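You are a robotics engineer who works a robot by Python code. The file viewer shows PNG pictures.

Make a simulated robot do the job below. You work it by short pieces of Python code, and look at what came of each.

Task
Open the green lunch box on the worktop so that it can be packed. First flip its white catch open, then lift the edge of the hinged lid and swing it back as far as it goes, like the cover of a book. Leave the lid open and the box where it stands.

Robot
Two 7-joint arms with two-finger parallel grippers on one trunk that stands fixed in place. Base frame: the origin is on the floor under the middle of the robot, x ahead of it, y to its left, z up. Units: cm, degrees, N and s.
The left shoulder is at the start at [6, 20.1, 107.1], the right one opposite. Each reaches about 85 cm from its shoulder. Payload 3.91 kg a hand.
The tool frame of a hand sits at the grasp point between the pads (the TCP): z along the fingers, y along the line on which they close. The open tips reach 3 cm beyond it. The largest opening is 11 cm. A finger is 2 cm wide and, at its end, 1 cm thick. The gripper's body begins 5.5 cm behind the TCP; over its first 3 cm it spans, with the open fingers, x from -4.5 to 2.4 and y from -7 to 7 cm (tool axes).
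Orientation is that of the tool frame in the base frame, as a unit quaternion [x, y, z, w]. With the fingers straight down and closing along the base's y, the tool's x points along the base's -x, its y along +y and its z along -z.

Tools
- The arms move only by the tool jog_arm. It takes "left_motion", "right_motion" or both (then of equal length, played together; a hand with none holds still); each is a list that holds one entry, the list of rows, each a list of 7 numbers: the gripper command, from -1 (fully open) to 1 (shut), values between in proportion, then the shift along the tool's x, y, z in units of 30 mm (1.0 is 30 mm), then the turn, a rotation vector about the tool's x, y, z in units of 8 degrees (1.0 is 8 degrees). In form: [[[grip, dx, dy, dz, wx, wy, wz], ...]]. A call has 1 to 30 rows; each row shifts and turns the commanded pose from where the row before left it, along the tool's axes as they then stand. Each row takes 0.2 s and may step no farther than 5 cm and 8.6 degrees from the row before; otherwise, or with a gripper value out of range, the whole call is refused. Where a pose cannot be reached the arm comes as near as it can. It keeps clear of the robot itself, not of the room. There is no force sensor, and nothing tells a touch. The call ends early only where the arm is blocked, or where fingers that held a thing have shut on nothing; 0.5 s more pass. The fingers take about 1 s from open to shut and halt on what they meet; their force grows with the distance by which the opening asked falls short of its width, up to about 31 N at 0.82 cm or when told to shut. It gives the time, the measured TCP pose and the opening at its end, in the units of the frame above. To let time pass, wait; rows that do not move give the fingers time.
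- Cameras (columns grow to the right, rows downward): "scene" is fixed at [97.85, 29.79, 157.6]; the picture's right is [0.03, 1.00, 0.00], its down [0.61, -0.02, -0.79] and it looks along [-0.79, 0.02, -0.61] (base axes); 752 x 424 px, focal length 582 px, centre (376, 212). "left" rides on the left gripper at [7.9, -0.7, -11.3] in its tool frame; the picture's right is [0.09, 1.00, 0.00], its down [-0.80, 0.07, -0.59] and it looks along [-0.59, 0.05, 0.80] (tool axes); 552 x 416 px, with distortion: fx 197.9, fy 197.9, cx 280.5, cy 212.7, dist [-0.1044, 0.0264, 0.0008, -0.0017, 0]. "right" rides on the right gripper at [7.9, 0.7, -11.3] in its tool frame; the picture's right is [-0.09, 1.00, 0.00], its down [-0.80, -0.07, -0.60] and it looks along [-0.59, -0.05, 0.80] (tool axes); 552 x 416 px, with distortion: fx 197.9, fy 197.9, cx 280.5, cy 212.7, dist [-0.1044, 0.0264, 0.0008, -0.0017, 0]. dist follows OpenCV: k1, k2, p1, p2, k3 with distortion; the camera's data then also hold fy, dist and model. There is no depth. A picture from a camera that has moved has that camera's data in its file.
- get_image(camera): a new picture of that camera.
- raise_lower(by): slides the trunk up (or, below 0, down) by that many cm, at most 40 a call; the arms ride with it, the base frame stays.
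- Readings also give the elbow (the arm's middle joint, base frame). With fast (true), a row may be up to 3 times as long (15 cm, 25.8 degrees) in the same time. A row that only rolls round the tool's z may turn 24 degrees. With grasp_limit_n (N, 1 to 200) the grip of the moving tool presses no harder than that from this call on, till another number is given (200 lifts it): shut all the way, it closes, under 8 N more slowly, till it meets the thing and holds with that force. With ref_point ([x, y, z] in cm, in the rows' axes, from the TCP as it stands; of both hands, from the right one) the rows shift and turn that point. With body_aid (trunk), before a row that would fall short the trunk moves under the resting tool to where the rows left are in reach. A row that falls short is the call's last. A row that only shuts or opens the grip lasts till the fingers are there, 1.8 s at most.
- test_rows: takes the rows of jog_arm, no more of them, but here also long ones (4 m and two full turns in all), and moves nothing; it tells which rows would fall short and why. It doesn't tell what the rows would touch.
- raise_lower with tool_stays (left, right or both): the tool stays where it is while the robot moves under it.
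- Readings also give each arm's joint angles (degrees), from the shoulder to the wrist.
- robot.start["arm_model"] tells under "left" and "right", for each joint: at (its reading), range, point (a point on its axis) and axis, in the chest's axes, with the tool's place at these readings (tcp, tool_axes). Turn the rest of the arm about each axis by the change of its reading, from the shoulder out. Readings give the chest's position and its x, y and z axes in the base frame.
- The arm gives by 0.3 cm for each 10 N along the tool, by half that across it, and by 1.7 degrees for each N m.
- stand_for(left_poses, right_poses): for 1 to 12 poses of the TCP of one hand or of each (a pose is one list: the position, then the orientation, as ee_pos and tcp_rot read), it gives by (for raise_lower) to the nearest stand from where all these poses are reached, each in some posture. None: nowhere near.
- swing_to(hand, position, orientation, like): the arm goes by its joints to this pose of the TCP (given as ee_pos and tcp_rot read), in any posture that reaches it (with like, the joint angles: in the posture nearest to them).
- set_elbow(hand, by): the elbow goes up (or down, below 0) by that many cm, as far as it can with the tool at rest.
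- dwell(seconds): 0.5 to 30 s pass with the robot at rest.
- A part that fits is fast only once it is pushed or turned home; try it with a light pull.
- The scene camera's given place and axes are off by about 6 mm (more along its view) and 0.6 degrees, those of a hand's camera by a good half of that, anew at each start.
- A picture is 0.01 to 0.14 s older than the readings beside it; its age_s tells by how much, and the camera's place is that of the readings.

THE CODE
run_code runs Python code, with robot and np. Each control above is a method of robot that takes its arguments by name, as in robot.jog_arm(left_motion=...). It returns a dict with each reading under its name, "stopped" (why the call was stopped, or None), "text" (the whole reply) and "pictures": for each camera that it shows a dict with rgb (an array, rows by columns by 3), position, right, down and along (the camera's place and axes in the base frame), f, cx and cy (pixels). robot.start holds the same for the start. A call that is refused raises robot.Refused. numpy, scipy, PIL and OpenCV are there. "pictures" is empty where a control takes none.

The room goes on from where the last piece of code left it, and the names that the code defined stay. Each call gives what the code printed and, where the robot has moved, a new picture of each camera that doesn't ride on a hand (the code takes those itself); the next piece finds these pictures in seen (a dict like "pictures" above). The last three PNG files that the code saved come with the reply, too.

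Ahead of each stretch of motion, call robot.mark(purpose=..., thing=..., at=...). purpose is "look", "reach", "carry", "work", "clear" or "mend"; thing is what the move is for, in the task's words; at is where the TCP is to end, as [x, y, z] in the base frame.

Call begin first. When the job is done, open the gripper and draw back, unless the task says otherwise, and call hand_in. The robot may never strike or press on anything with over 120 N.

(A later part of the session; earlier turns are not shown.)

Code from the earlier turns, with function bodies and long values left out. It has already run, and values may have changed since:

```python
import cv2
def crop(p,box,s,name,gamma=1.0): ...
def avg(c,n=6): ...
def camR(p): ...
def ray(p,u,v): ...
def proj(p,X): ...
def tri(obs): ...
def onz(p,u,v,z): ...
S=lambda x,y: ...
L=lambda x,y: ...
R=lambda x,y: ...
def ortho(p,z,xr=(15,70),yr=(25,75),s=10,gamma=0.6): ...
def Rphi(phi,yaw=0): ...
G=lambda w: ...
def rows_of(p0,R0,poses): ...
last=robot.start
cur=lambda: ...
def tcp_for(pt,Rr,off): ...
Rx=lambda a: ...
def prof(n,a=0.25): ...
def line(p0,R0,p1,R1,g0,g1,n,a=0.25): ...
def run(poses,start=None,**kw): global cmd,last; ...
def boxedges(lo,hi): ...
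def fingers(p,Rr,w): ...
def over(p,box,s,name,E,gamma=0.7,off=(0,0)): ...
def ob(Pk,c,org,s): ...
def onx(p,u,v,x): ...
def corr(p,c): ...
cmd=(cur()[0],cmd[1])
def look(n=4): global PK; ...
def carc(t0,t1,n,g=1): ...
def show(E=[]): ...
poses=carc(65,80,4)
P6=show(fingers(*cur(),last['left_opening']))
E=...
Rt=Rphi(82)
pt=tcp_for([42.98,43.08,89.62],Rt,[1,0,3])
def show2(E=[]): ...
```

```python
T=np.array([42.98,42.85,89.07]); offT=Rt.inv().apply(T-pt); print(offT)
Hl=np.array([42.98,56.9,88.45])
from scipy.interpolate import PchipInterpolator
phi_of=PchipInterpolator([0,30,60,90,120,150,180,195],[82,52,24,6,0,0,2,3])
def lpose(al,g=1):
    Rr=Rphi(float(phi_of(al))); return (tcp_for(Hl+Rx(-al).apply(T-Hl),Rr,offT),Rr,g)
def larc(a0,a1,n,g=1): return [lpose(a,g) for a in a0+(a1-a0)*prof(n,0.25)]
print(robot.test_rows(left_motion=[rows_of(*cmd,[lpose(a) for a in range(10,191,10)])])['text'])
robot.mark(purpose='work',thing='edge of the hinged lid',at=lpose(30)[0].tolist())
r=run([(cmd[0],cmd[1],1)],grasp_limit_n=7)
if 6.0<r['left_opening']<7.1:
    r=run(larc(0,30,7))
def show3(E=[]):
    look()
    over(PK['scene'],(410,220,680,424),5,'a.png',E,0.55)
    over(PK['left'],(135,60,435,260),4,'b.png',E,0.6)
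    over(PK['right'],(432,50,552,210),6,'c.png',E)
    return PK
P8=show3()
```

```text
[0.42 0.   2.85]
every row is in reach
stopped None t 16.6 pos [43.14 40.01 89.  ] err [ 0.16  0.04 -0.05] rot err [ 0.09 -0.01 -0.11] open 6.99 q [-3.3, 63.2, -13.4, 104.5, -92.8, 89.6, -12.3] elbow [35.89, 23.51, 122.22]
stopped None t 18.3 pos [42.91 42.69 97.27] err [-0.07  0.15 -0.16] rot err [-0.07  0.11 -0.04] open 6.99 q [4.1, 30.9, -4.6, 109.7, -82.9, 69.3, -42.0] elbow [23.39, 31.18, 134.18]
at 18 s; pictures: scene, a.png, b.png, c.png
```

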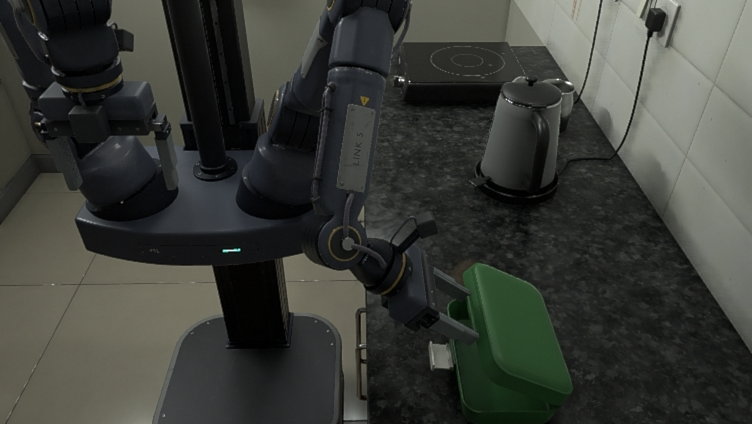

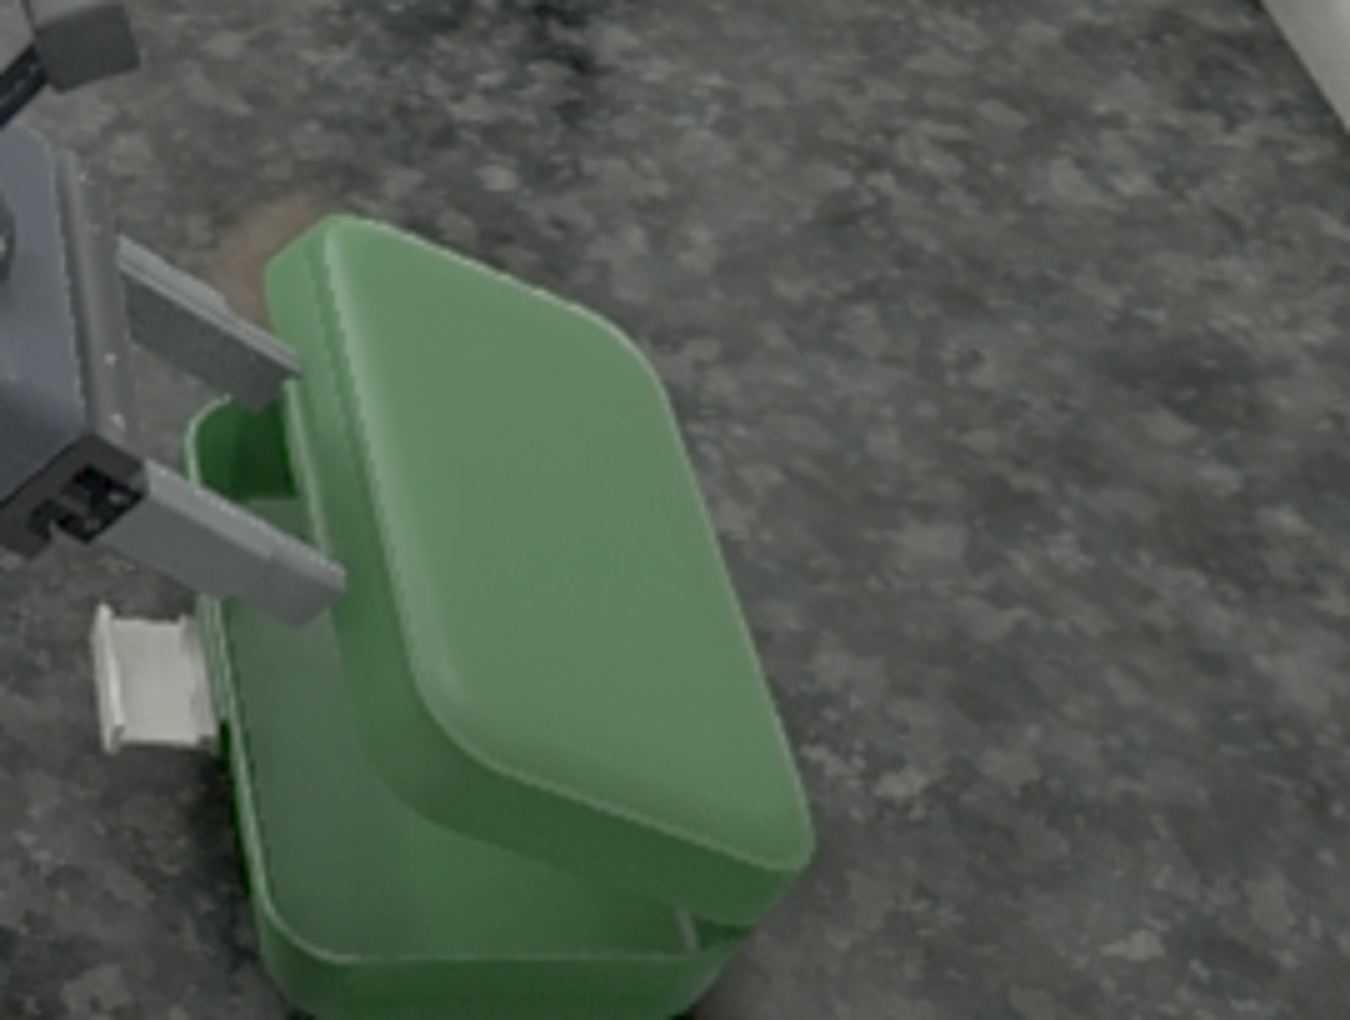

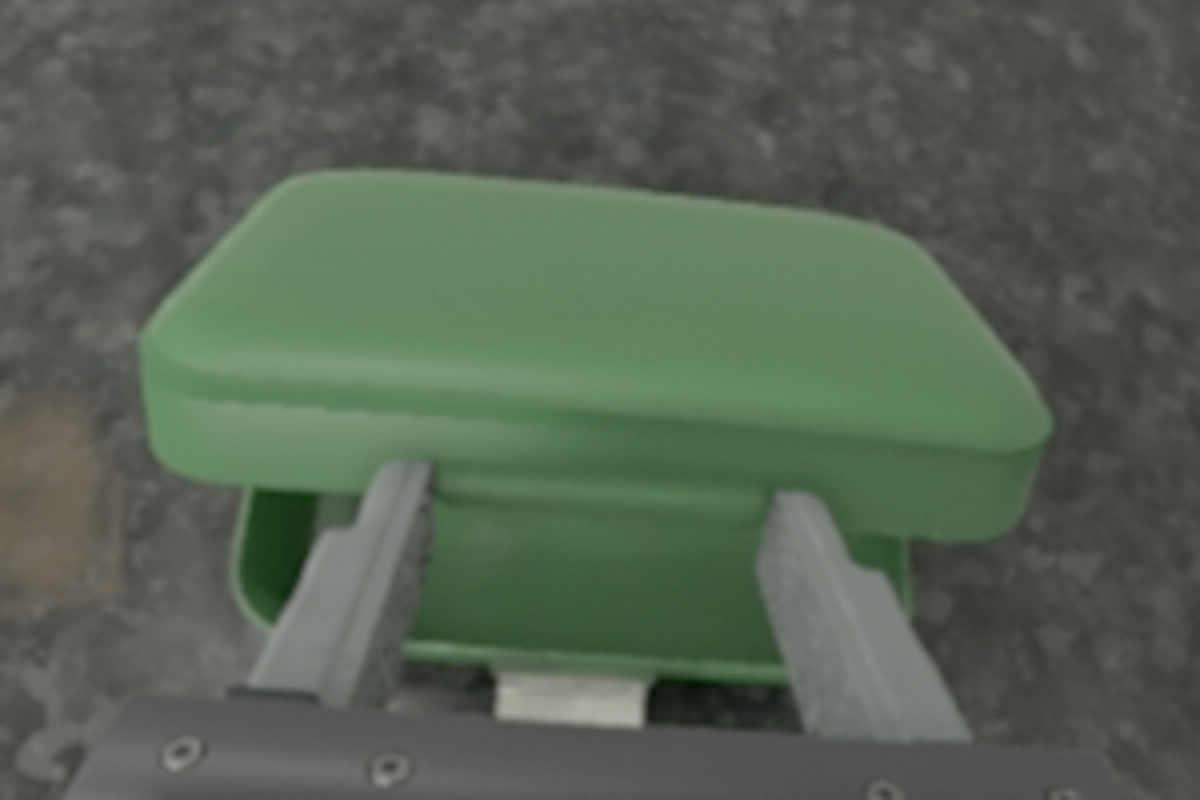

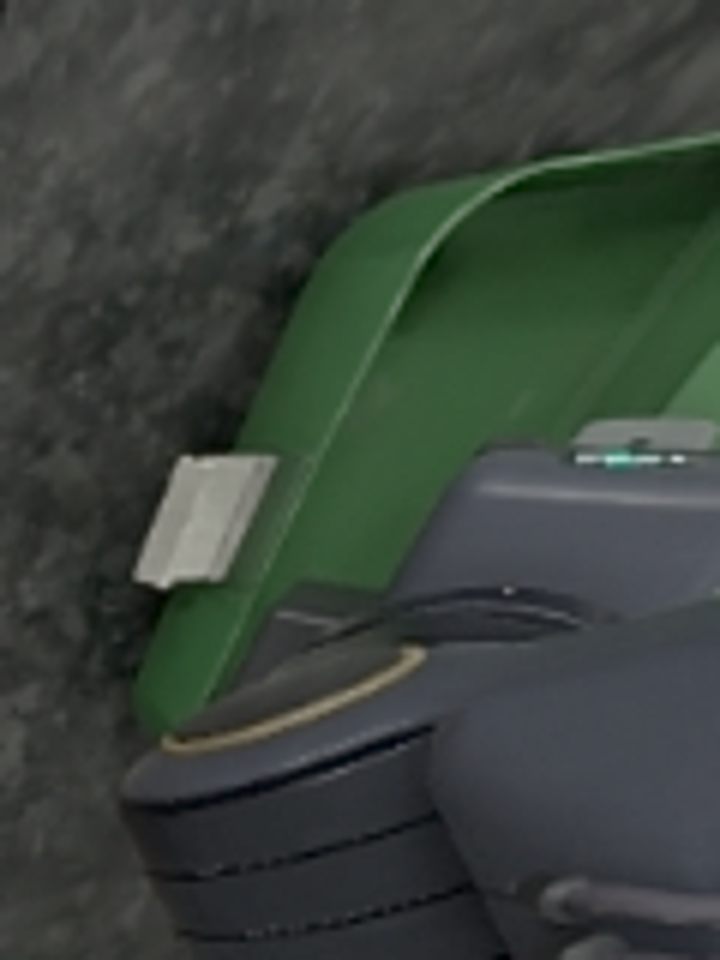

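```python
def track(Pa,Pb,c,box,m=10):
    x0,y0,x1,y1=box; up=lambda a:cv2.resize(a,None,fx=8,fy=8,interpolation=cv2.INTER_CUBIC)
    t=up(Pa[c]['rgb'][y0:y1,x0:x1]); s=up(Pb[c]['rgb'][y0-m:y1+m,x0-m:x1+m])
    r=cv2.matchTemplate(s,t,cv2.TM_CCOEFF_NORMED); i=np.unravel_index(r.argmax(),r.shape); return np.array([i[1]/8-m,i[0]/8-m,r.max()])
print(track(P6,P8,'scene',(425,342,448,372)))
robot.mark(purpose='work',thing='hinged lid',at=lpose(100)[0].tolist())
r=run(larc(30,100,13))
P9=show3()
print(track(P6,P9,'scene',(425,342,448,372)),track(P8,P9,'right',(452,123,478,149)))
```

```text
[ 1.62 -0.25  0.96]
stopped None t 21.2 pos [ 43.    59.62 105.42] err [0.02 0.25 0.42] rot err [-0.03 -0.16 -0.25] open 7.0 q [40.7, 28.2, 3.5, 60.0, -20.1, 77.5, -126.1] elbow [18.16, 40.19, 131.89]
[ 5.25 -0.25  0.95] [ 2.25 -0.25  0.98]
at 21 s; pictures: scene, a.png, b.png, c.png
```

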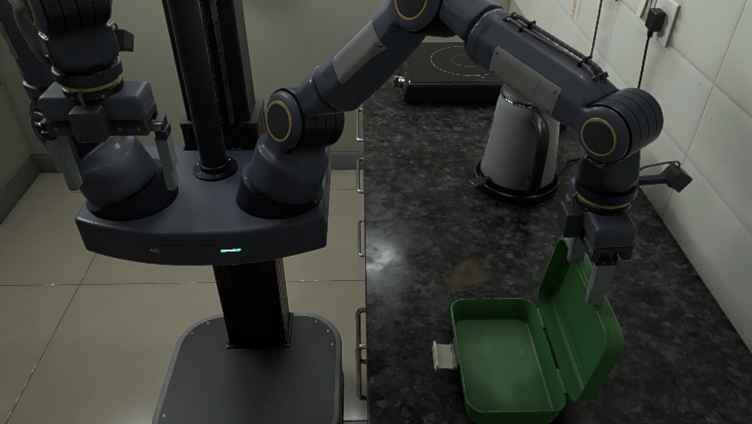

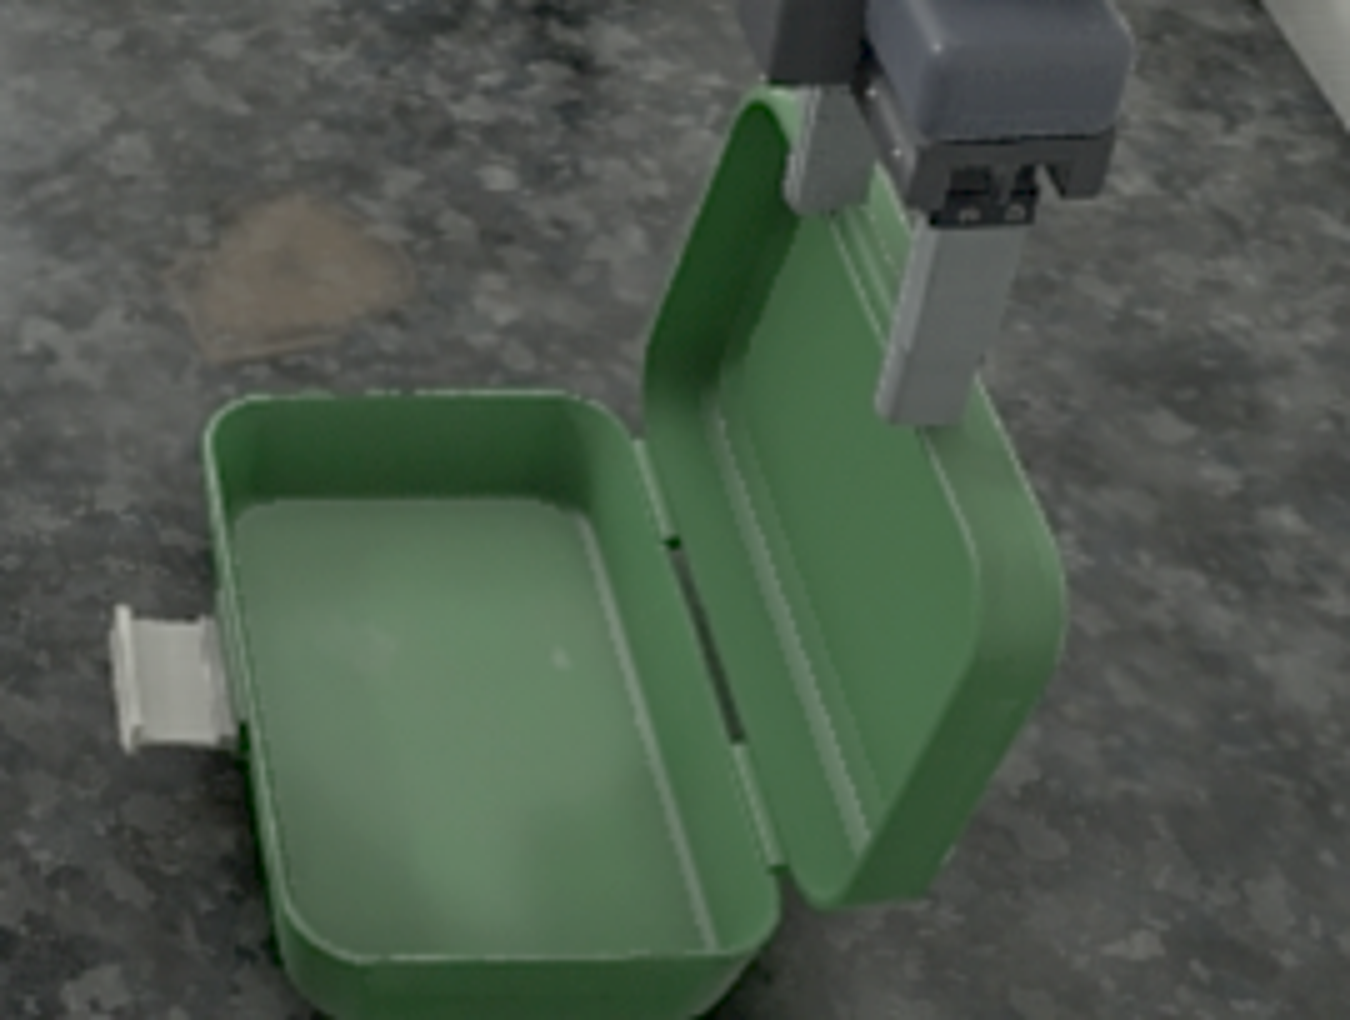

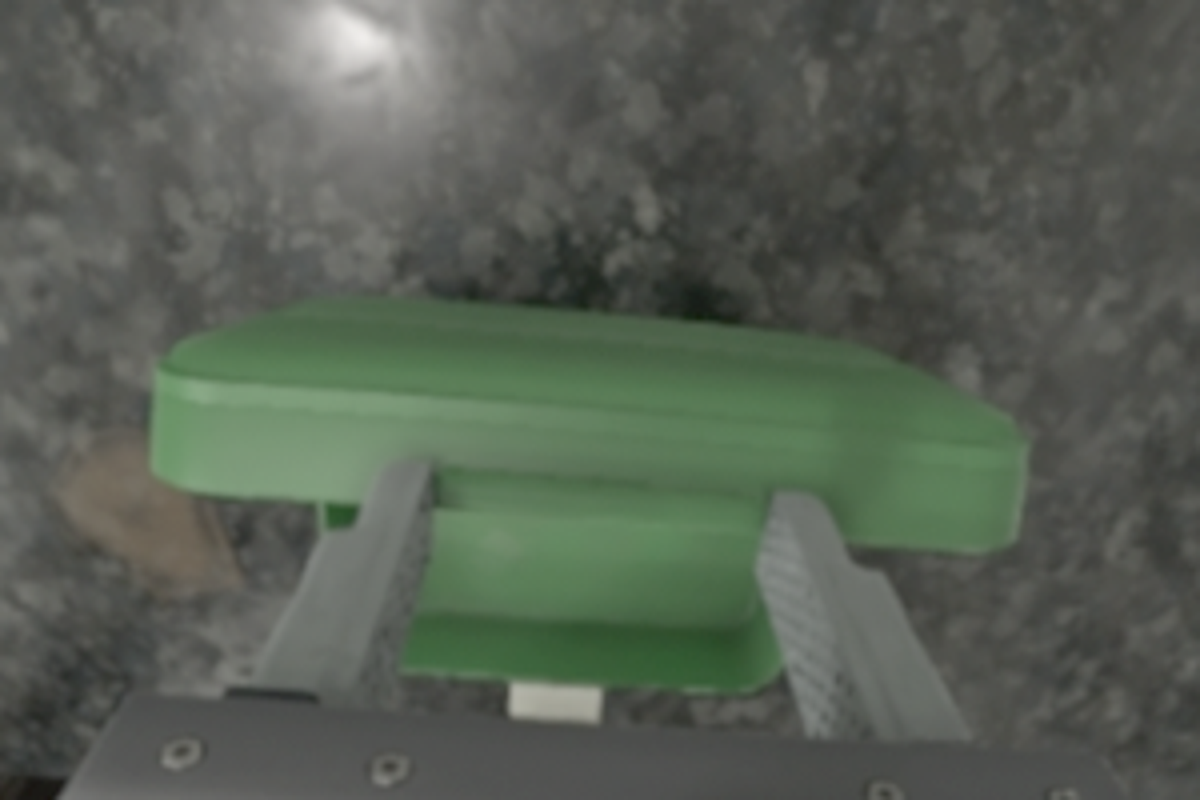

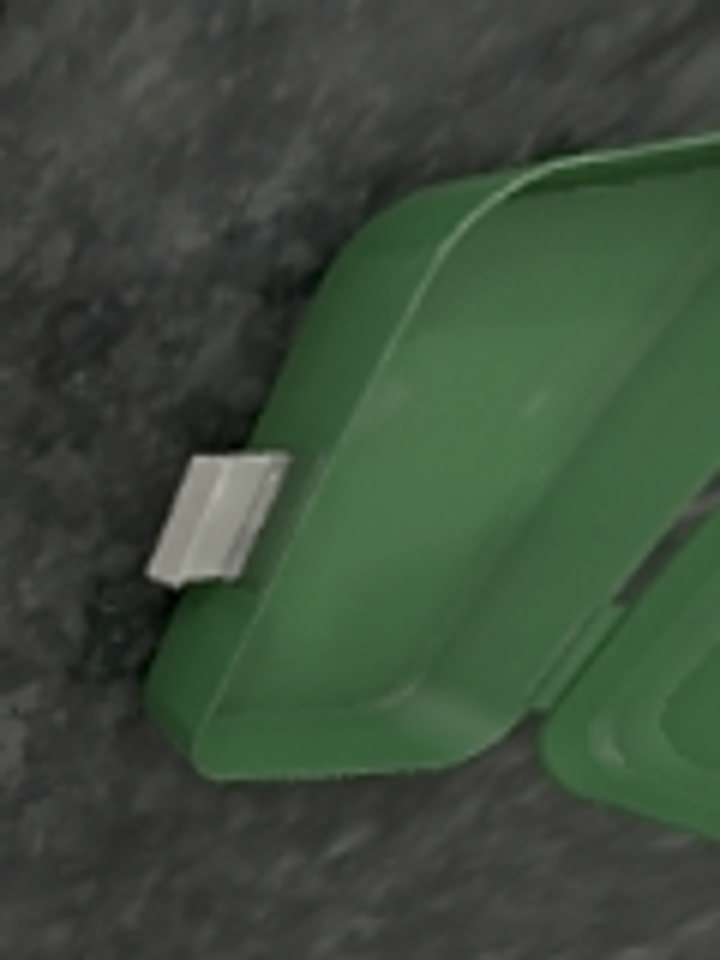

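```python
def ob2(Pk,c,org,s): return lambda x,y:(Pk[c],org[0]+x/s-.5,org[1]+y/s-.5)
S9=ob2(P9,'scene',(410,220),5);R9=ob2(P9,'right',(432,50),6)
print(tri([S9(740,748),R9(620,605)]),tri([S9(778,870),R9(538,710)]))
for z in (88.4,88.7,89): print([onz(*S9(*q),z) for q in [(640,445),(672,543),(740,748),(778,870)]])
p,Rr=cur(); Tn=p+Rr.apply(offT); print(Tn)
print(last['text'])
def rrect(x0,x1,y0,y1,z,r=2.6):
    pts=[]
    for cx,cy,a in [(x1-r,y1-r,0),(x0+r,y1-r,90),(x0+r,y0+r,180),(x1-r,y0+r,270)]:
        for t in np.radians(a+np.linspace(0,90,6)): pts.append([cx+r*np.cos(t),cy+r*np.sin(t),z])
    return np.array(pts+pts[:1])
print([onz(*S9(*q),88.6) for q in [(250,398),(560,394),(350,962),(700,954),(208,440),(285,890),(626,440),(778,890)]])
S8=ob2(P8,'scene',(410,220),5);print([onz(*S8(*q),88.6) for q in [(340,961),(660,955)]])
E=[rrect(32.7,53.25,44.0,57.4,88.6)]
over(P9['scene'],(420,280,630,424),7,'a.png',E,0.55)
over(P8['scene'],(420,280,630,424),7,'b.png',E,0.55)
```

```text
(array([46.79, 57.69, 88.56]), array([0.07, 0.07])) (array([50.87, 57.59, 88.61]), array([0.05, 0.05]))
[array([34.95, 57.89, 88.4 ]), array([38.99, 57.86, 88.4 ]), array([46.61, 57.81, 88.4 ]), array([50.68, 57.72, 88.4 ])]
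[array([35.22, 57.77, 88.7 ]), array([39.25, 57.73, 88.7 ]), array([46.83, 57.69, 88.7 ]), array([50.88, 57.6 , 88.7 ])]
[array([35.49, 57.65, 89.  ]), array([39.5 , 57.61, 89.  ]), array([47.06, 57.57, 89.  ]), array([51.09, 57.48, 89.  ])]
[ 43.01  60.2  102.6 ]
clock: 21.2
left_ee_pos: [43.0, 59.62, 105.42]
left_tcp_rot: [0.708, 0.705, 0.02, -0.018]
left_opening: 7.0
left_joint angles: [40.7, 28.2, 3.5, 60.0, -20.1, 77.5, -126.1]
left_elbow: [18.16, 40.19, 131.89]
right_ee_pos: [37.68, 0.31, 117.8]
right_tcp_rot: [0.0, 1.0, -0.001, -0.001]
right_opening: 10.98
right_joint angles: [-58.9, 24.7, -22.0, 82.8, -6.7, 86.7, 38.9]
right_elbow: [13.37, -19.21, 140.05]
left joints allow a turn about the tool's z of: [50.0, -330.0]
trunk travel left (down, up): [-51.5, 7.5]
chest position: [0.13, 0.18, 107.15]
chest axes: [[1.0, 0.0, -0.0014], [0.0, 1.0, -0.001], [0.0014, 0.001, 1.0]]
[array([32.72, 45.73, 88.6 ]), array([32.85, 55.79, 88.6 ]), array([53.3 , 45.37, 88.6 ]), array([53.35, 54.79, 88.6 ]), array([34.5 , 44.12, 88.6 ]), array([51.03, 43.98, 88.6 ]), array([34.9 , 57.42, 88.6 ]), array([51.44, 57.46, 88.6 ])]
[array([53.26, 45.11, 88.6 ]), array([53.34, 53.71, 88.6 ])]
at 21 s; pictures: a.png, b.png
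```

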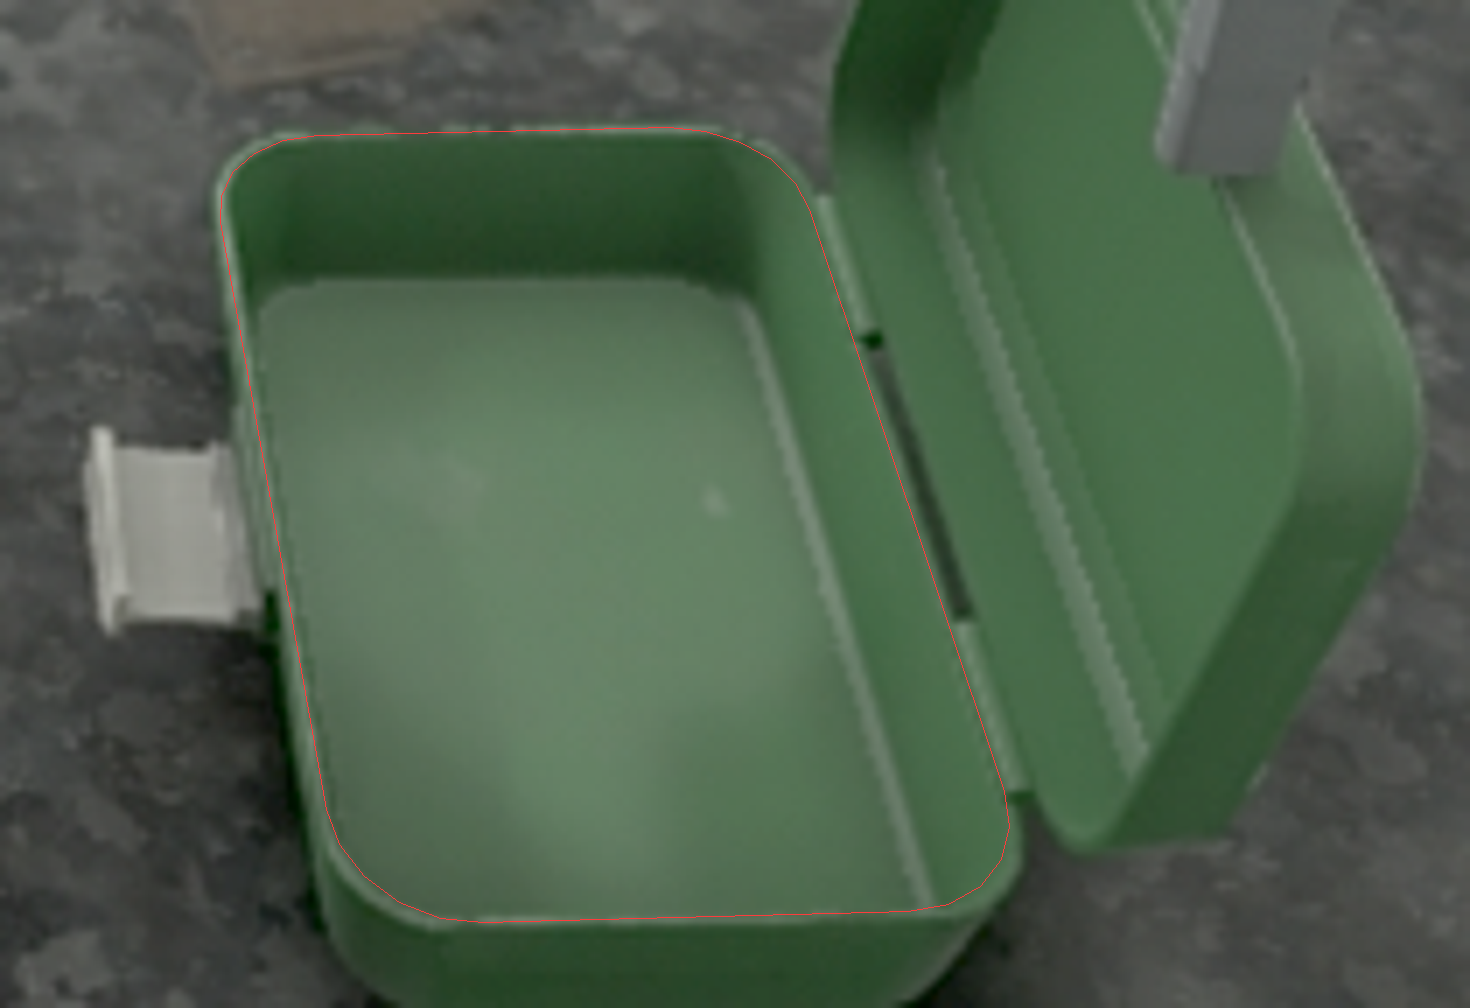

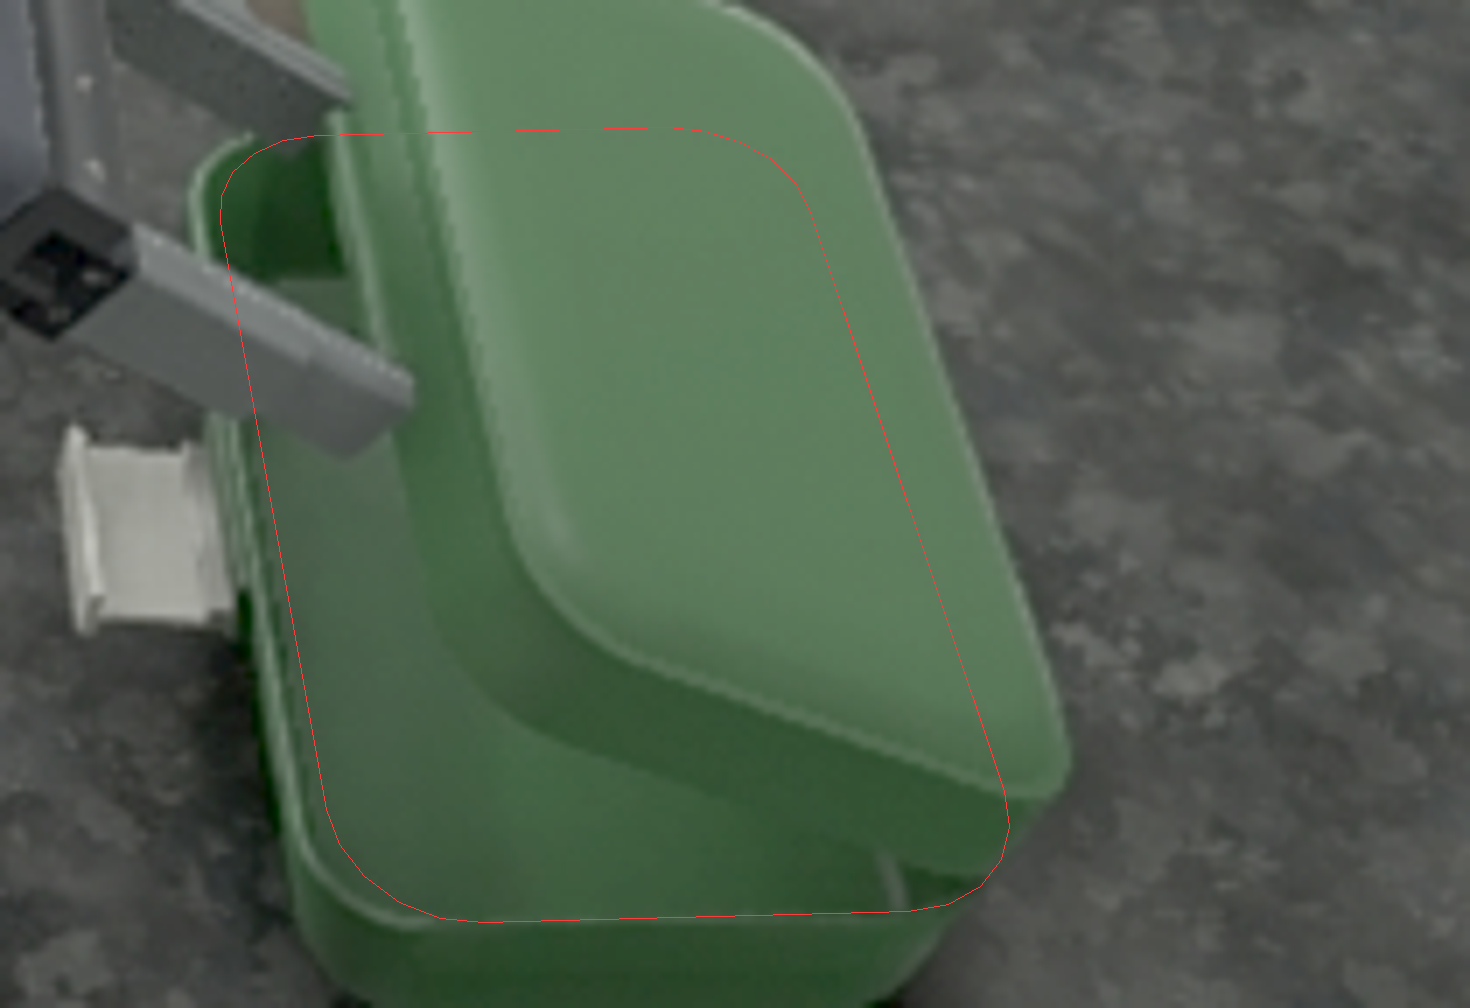

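```python
Tc=cmd[0]+cmd[1].apply(offT); Hm=np.array([42.98,57.75,88.55]); rv=Tn-Hm; rv[0]=0
H0=Tc-rv; H1=np.array([42.98,57.62,88.35]); print(H0,np.linalg.norm(rv))
def lpose(al,g=1):
    s=np.clip((al-100)/20,0,1); H=H0+(H1-H0)*s
    Rr=Rphi(float(phi_of(al))); return (tcp_for(H+Rx(100-al).apply(rv),Rr,offT),Rr,g)
print(robot.test_rows(left_motion=[rows_of(*cmd,[lpose(a) for a in range(110,191,10)])])['text'])
robot.mark(purpose='work',thing='hinged lid',at=lpose(118)[0].tolist())
r=run(larc(100,118,4))
P10=show3()
print(track(P6,P10,'scene',(425,342,448,372),30),track(P9,P10,'right',(452,123,478,149),20))
```

```text
[42.98 57.5  88.13] 14.259425296543208
every row is in reach
stopped None t 22.4 pos [ 43.02  64.1  104.19] err [0.04 0.25 0.41] rot err [ 0.45 -0.16 -0.  ] open 6.97 q [45.3, 36.0, 3.9, 46.3, -17.3, 83.6, -132.7] elbow [19.86, 42.95, 127.82]
[ 9.75 -8.88  0.9 ] [9.38 2.5  0.95]
at 22 s; pictures: scene, a.png, b.png, c.png
```

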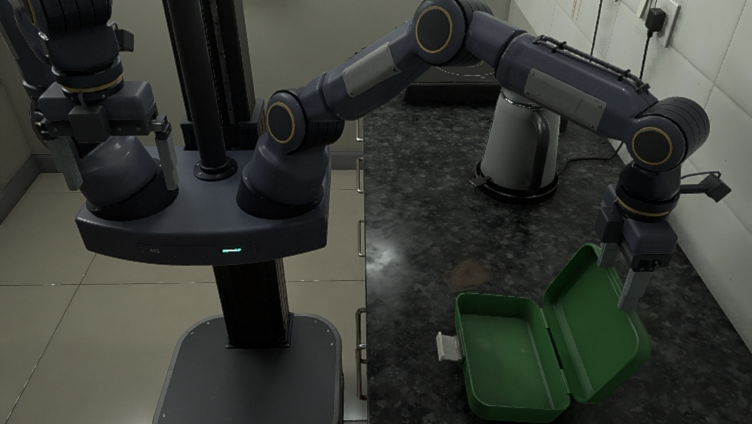

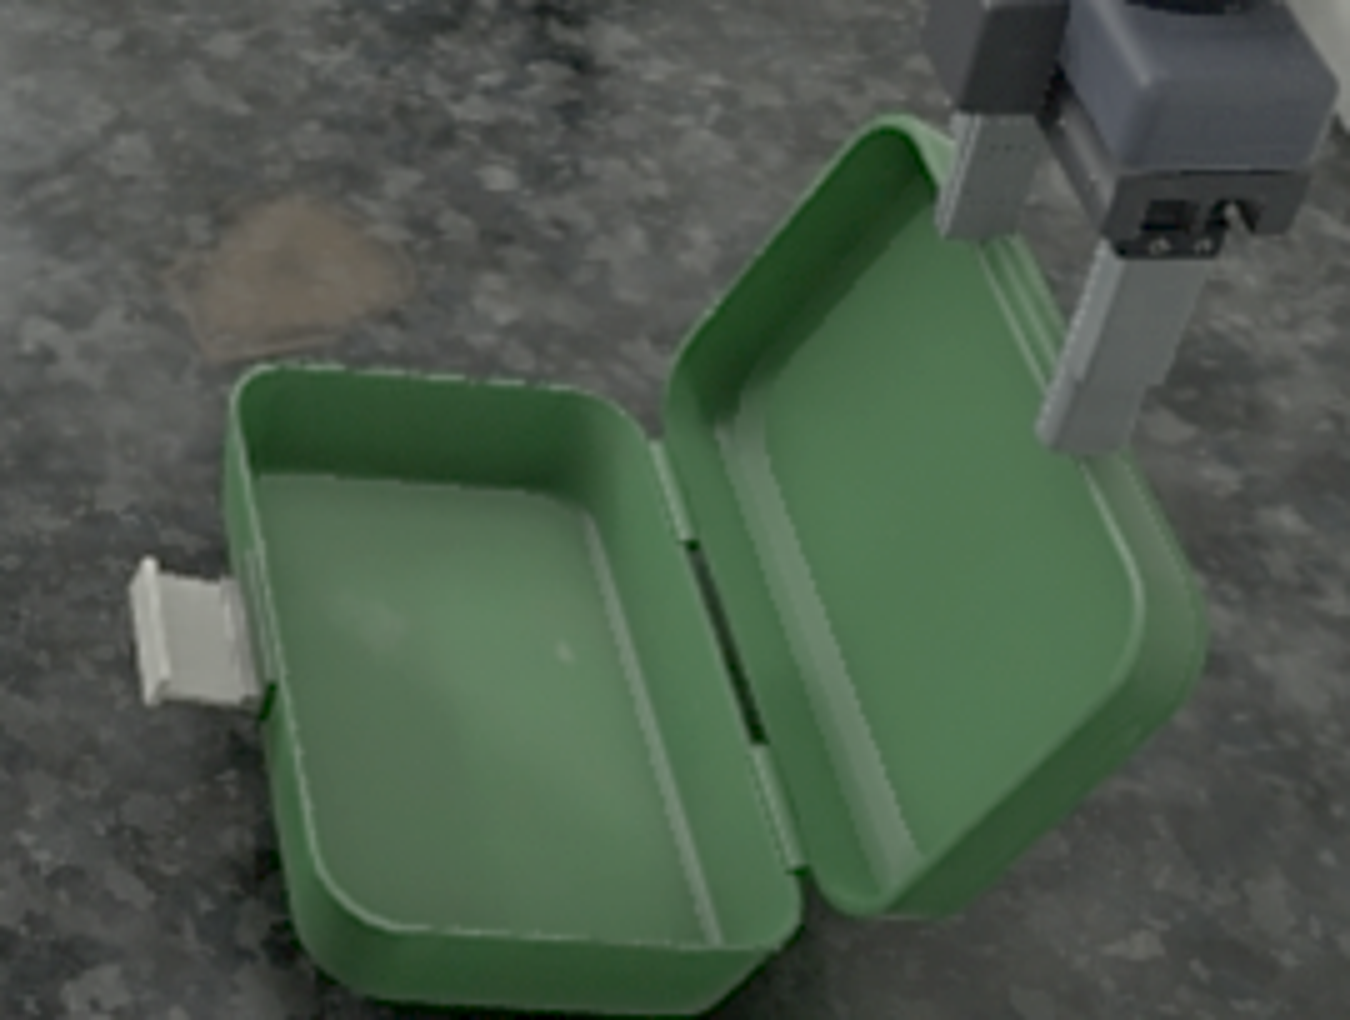

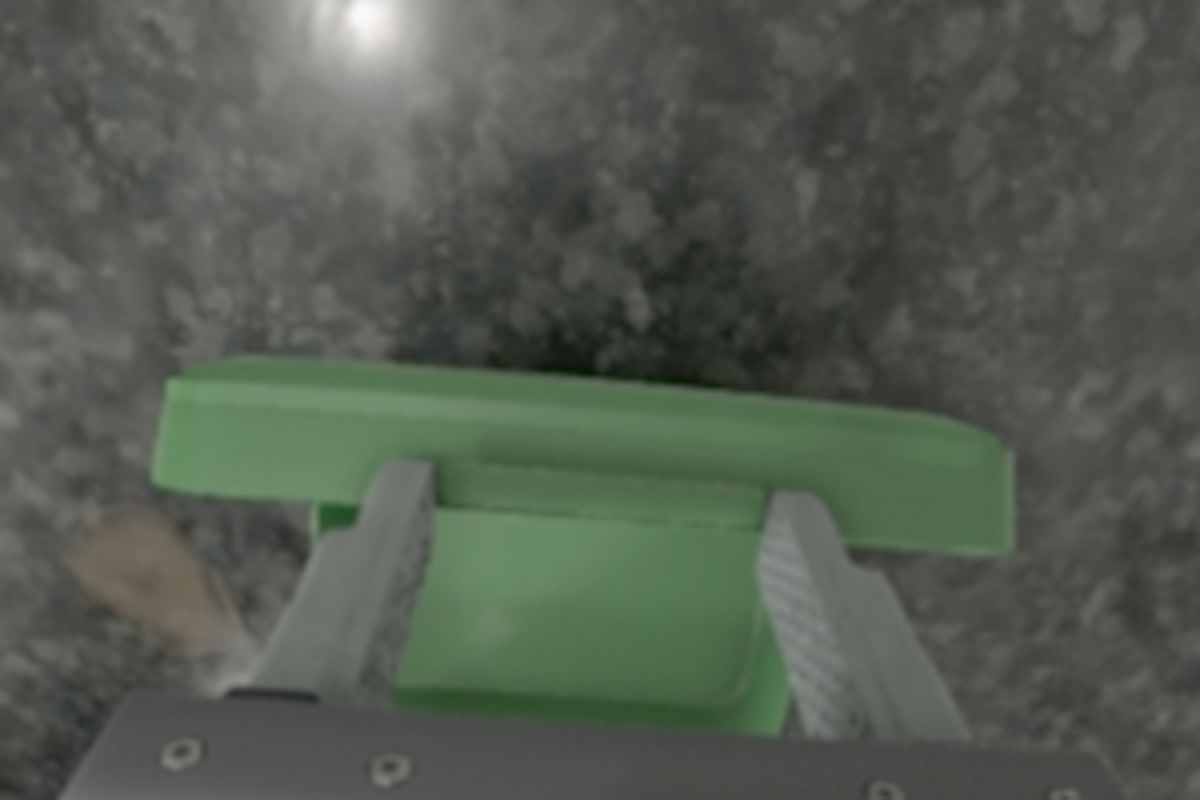

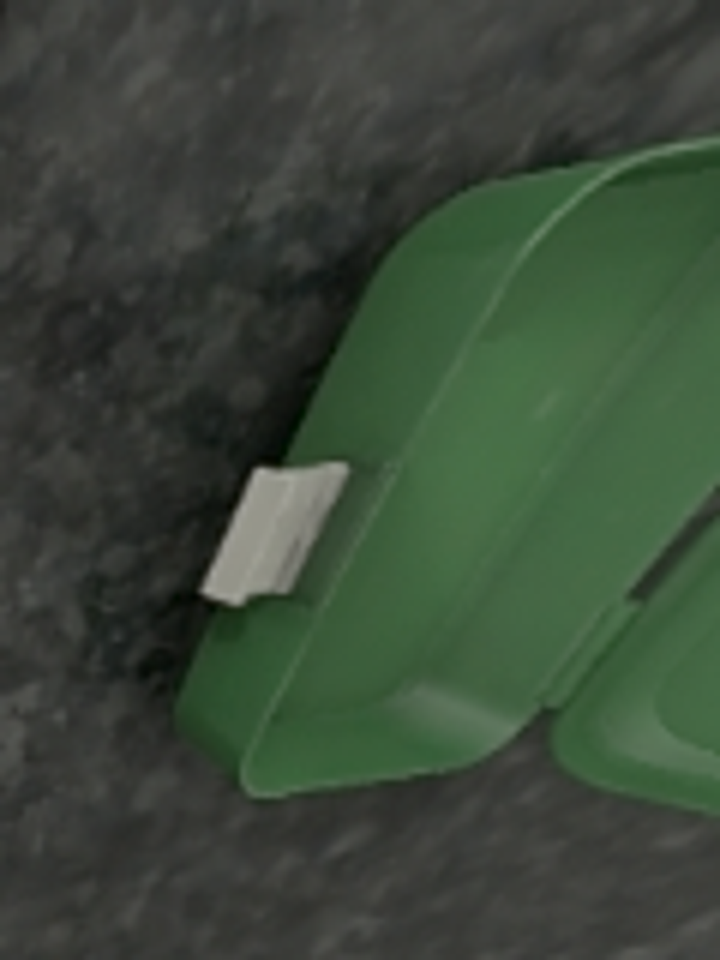

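```python
S10=ob2(P10,'scene',(410,220),5);R10=ob2(P10,'right',(432,50),6)
h=[tri([S10(760,749),R10(634,603)]),tri([S10(798,871),R10(550,706)])]; print(h)
def ang(a,b): return np.degrees(np.arctan2(b[2]-a[2],b[1]-a[1]))
print('base tilt',ang(onx(*S10(400,929),53.3),onx(*S10(720,947),53.35)),ang(onx(*S10(290,367),32.72),onx(*S10(570,388),32.85)))
print('lid',180-ang(onx(*S10(905,885),53.35),onx(*S10(1115,662),53.35)),'before',180-ang(onx(*S9(855,872),53.35),onx(*S9(968,645),53.35)))
p,Rr=cur(); T10=p+Rr.apply(offT); print(T10)
c9=tri([S9(130,722),R9(178,588)])[0]; c10=tri([S10(160,678),R10(234,606)])[0]; print(c9,c10)
H10=(h[0][0]+h[1][0])/2
print('tilt by catch',ang(c10,H10)-ang(c9,np.array([0,57.64,88.585])))
```

```text
[(array([46.81, 58.27, 88.49]), array([0.08, 0.08])), (array([50.82, 58.19, 88.46]), array([0.06, 0.06]))]
base tilt -7.494571352569851 -6.9599757050378415
lid 108.88422152370565 before 94.59206237227882
[ 43.03  64.55 101.34]
[45.06 40.44 88.26] [45.1  41.12 90.2 ]
tilt by catch -6.850730650125287
at 22 s; pictures: none, as the robot has not moved
```

```python
p1=cmd[0]+[0,-1.1,0.22]
robot.mark(purpose='mend',thing='lunch box, set flat again by its lid',at=p1.tolist())
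r=run(line(*cmd,p1,cmd[1],1,1,3,0.35))
P11=show3()
print(track(P9,P11,'scene',(430,342,453,372),30),track(P9,P11,'right',(452,123,478,149),20))
```

```text
stopped None t 23.3 pos [ 43.02  63.14 104.54] err [0.04 0.39 0.54] rot err [ 0.85 -0.24 -0.  ] open 6.97 q [44.4, 34.3, 3.8, 49.2, -17.6, 82.4, -131.4] elbow [19.57, 42.14, 128.65]
[ 2.62 -5.38  0.96] [5.75 1.88 0.98]
at 23 s; pictures: scene, a.png, b.png, c.png
```

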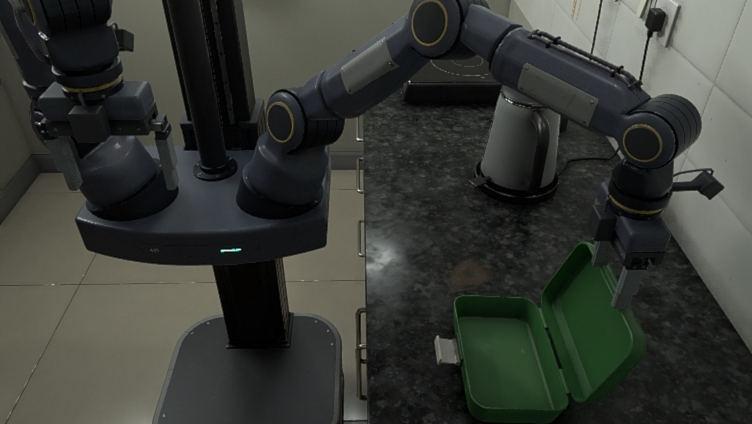

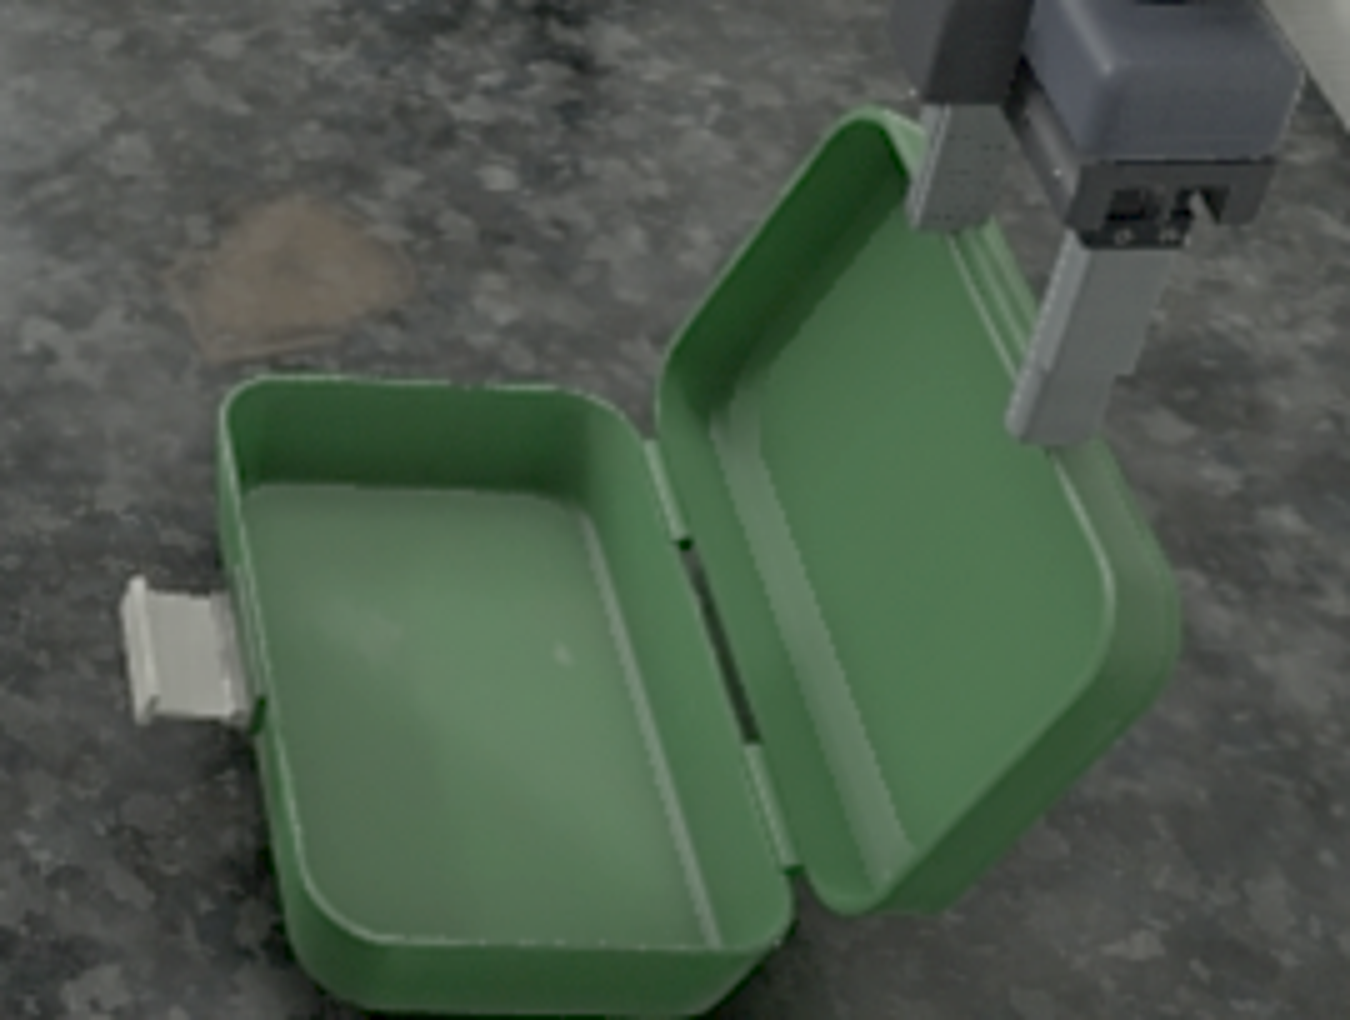

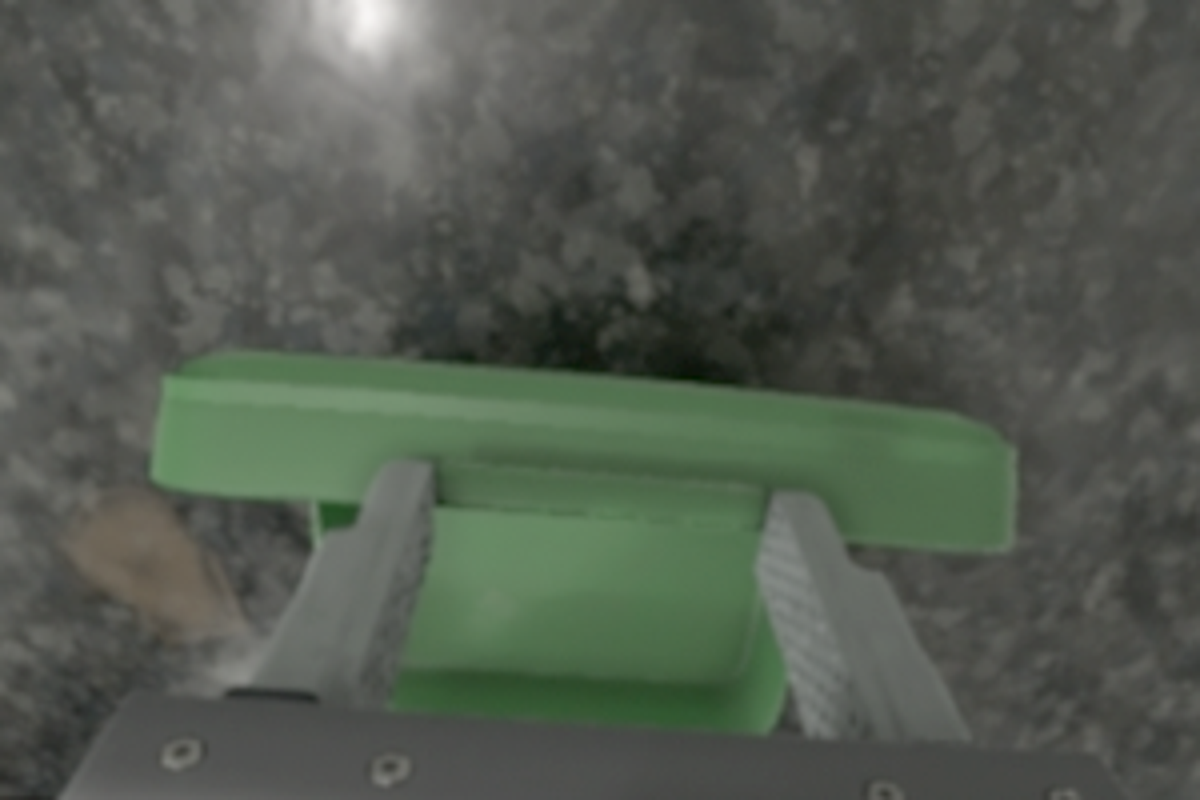

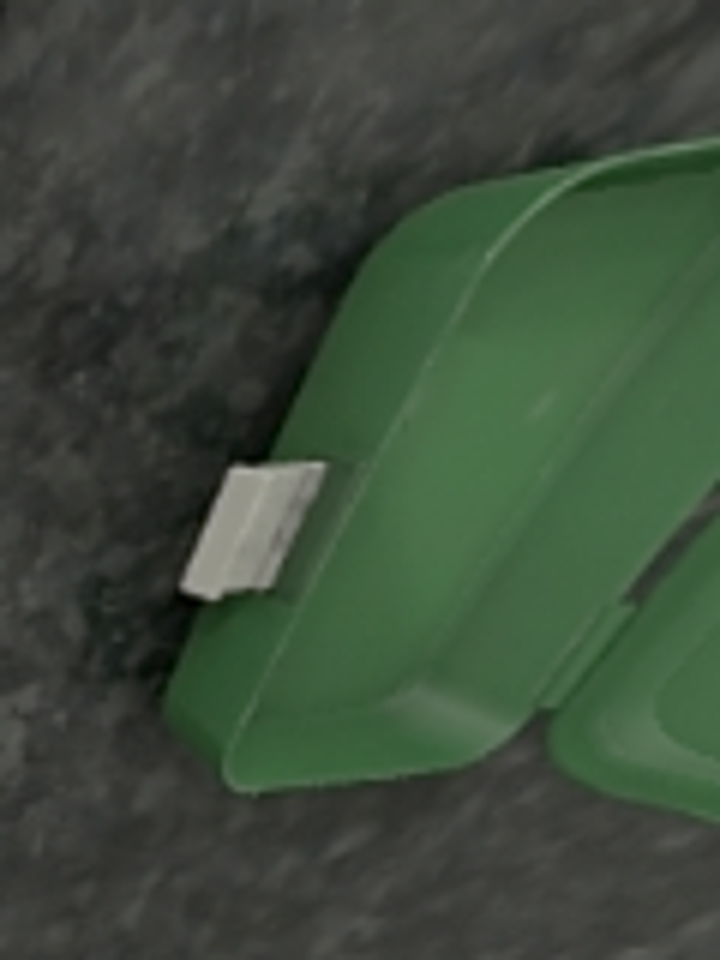

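```python
p1=cmd[0]+[0,-1.1,0.6]
robot.mark(purpose='mend',thing='lunch box, set flat again by its lid',at=p1.tolist())
r=run(line(*cmd,p1,cmd[1],1,1,3,0.35))
P12=show3()
print(track(P9,P12,'scene',(430,342,453,372),30),track(P9,P12,'right',(452,123,478,149),20))
```

```text
stopped None t 24.4 pos [ 43.04  62.01 104.85] err [0.06 0.36 0.25] rot err [ 0.45 -0.32  0.08] open 6.97 q [43.7, 32.5, 4.0, 52.0, -17.6, 81.8, -130.2] elbow [19.38, 42.07, 129.52]
[ 0.5  -1.    0.98] [1.12 0.62 0.99]
at 24 s; pictures: scene, a.png, b.png, c.png
```

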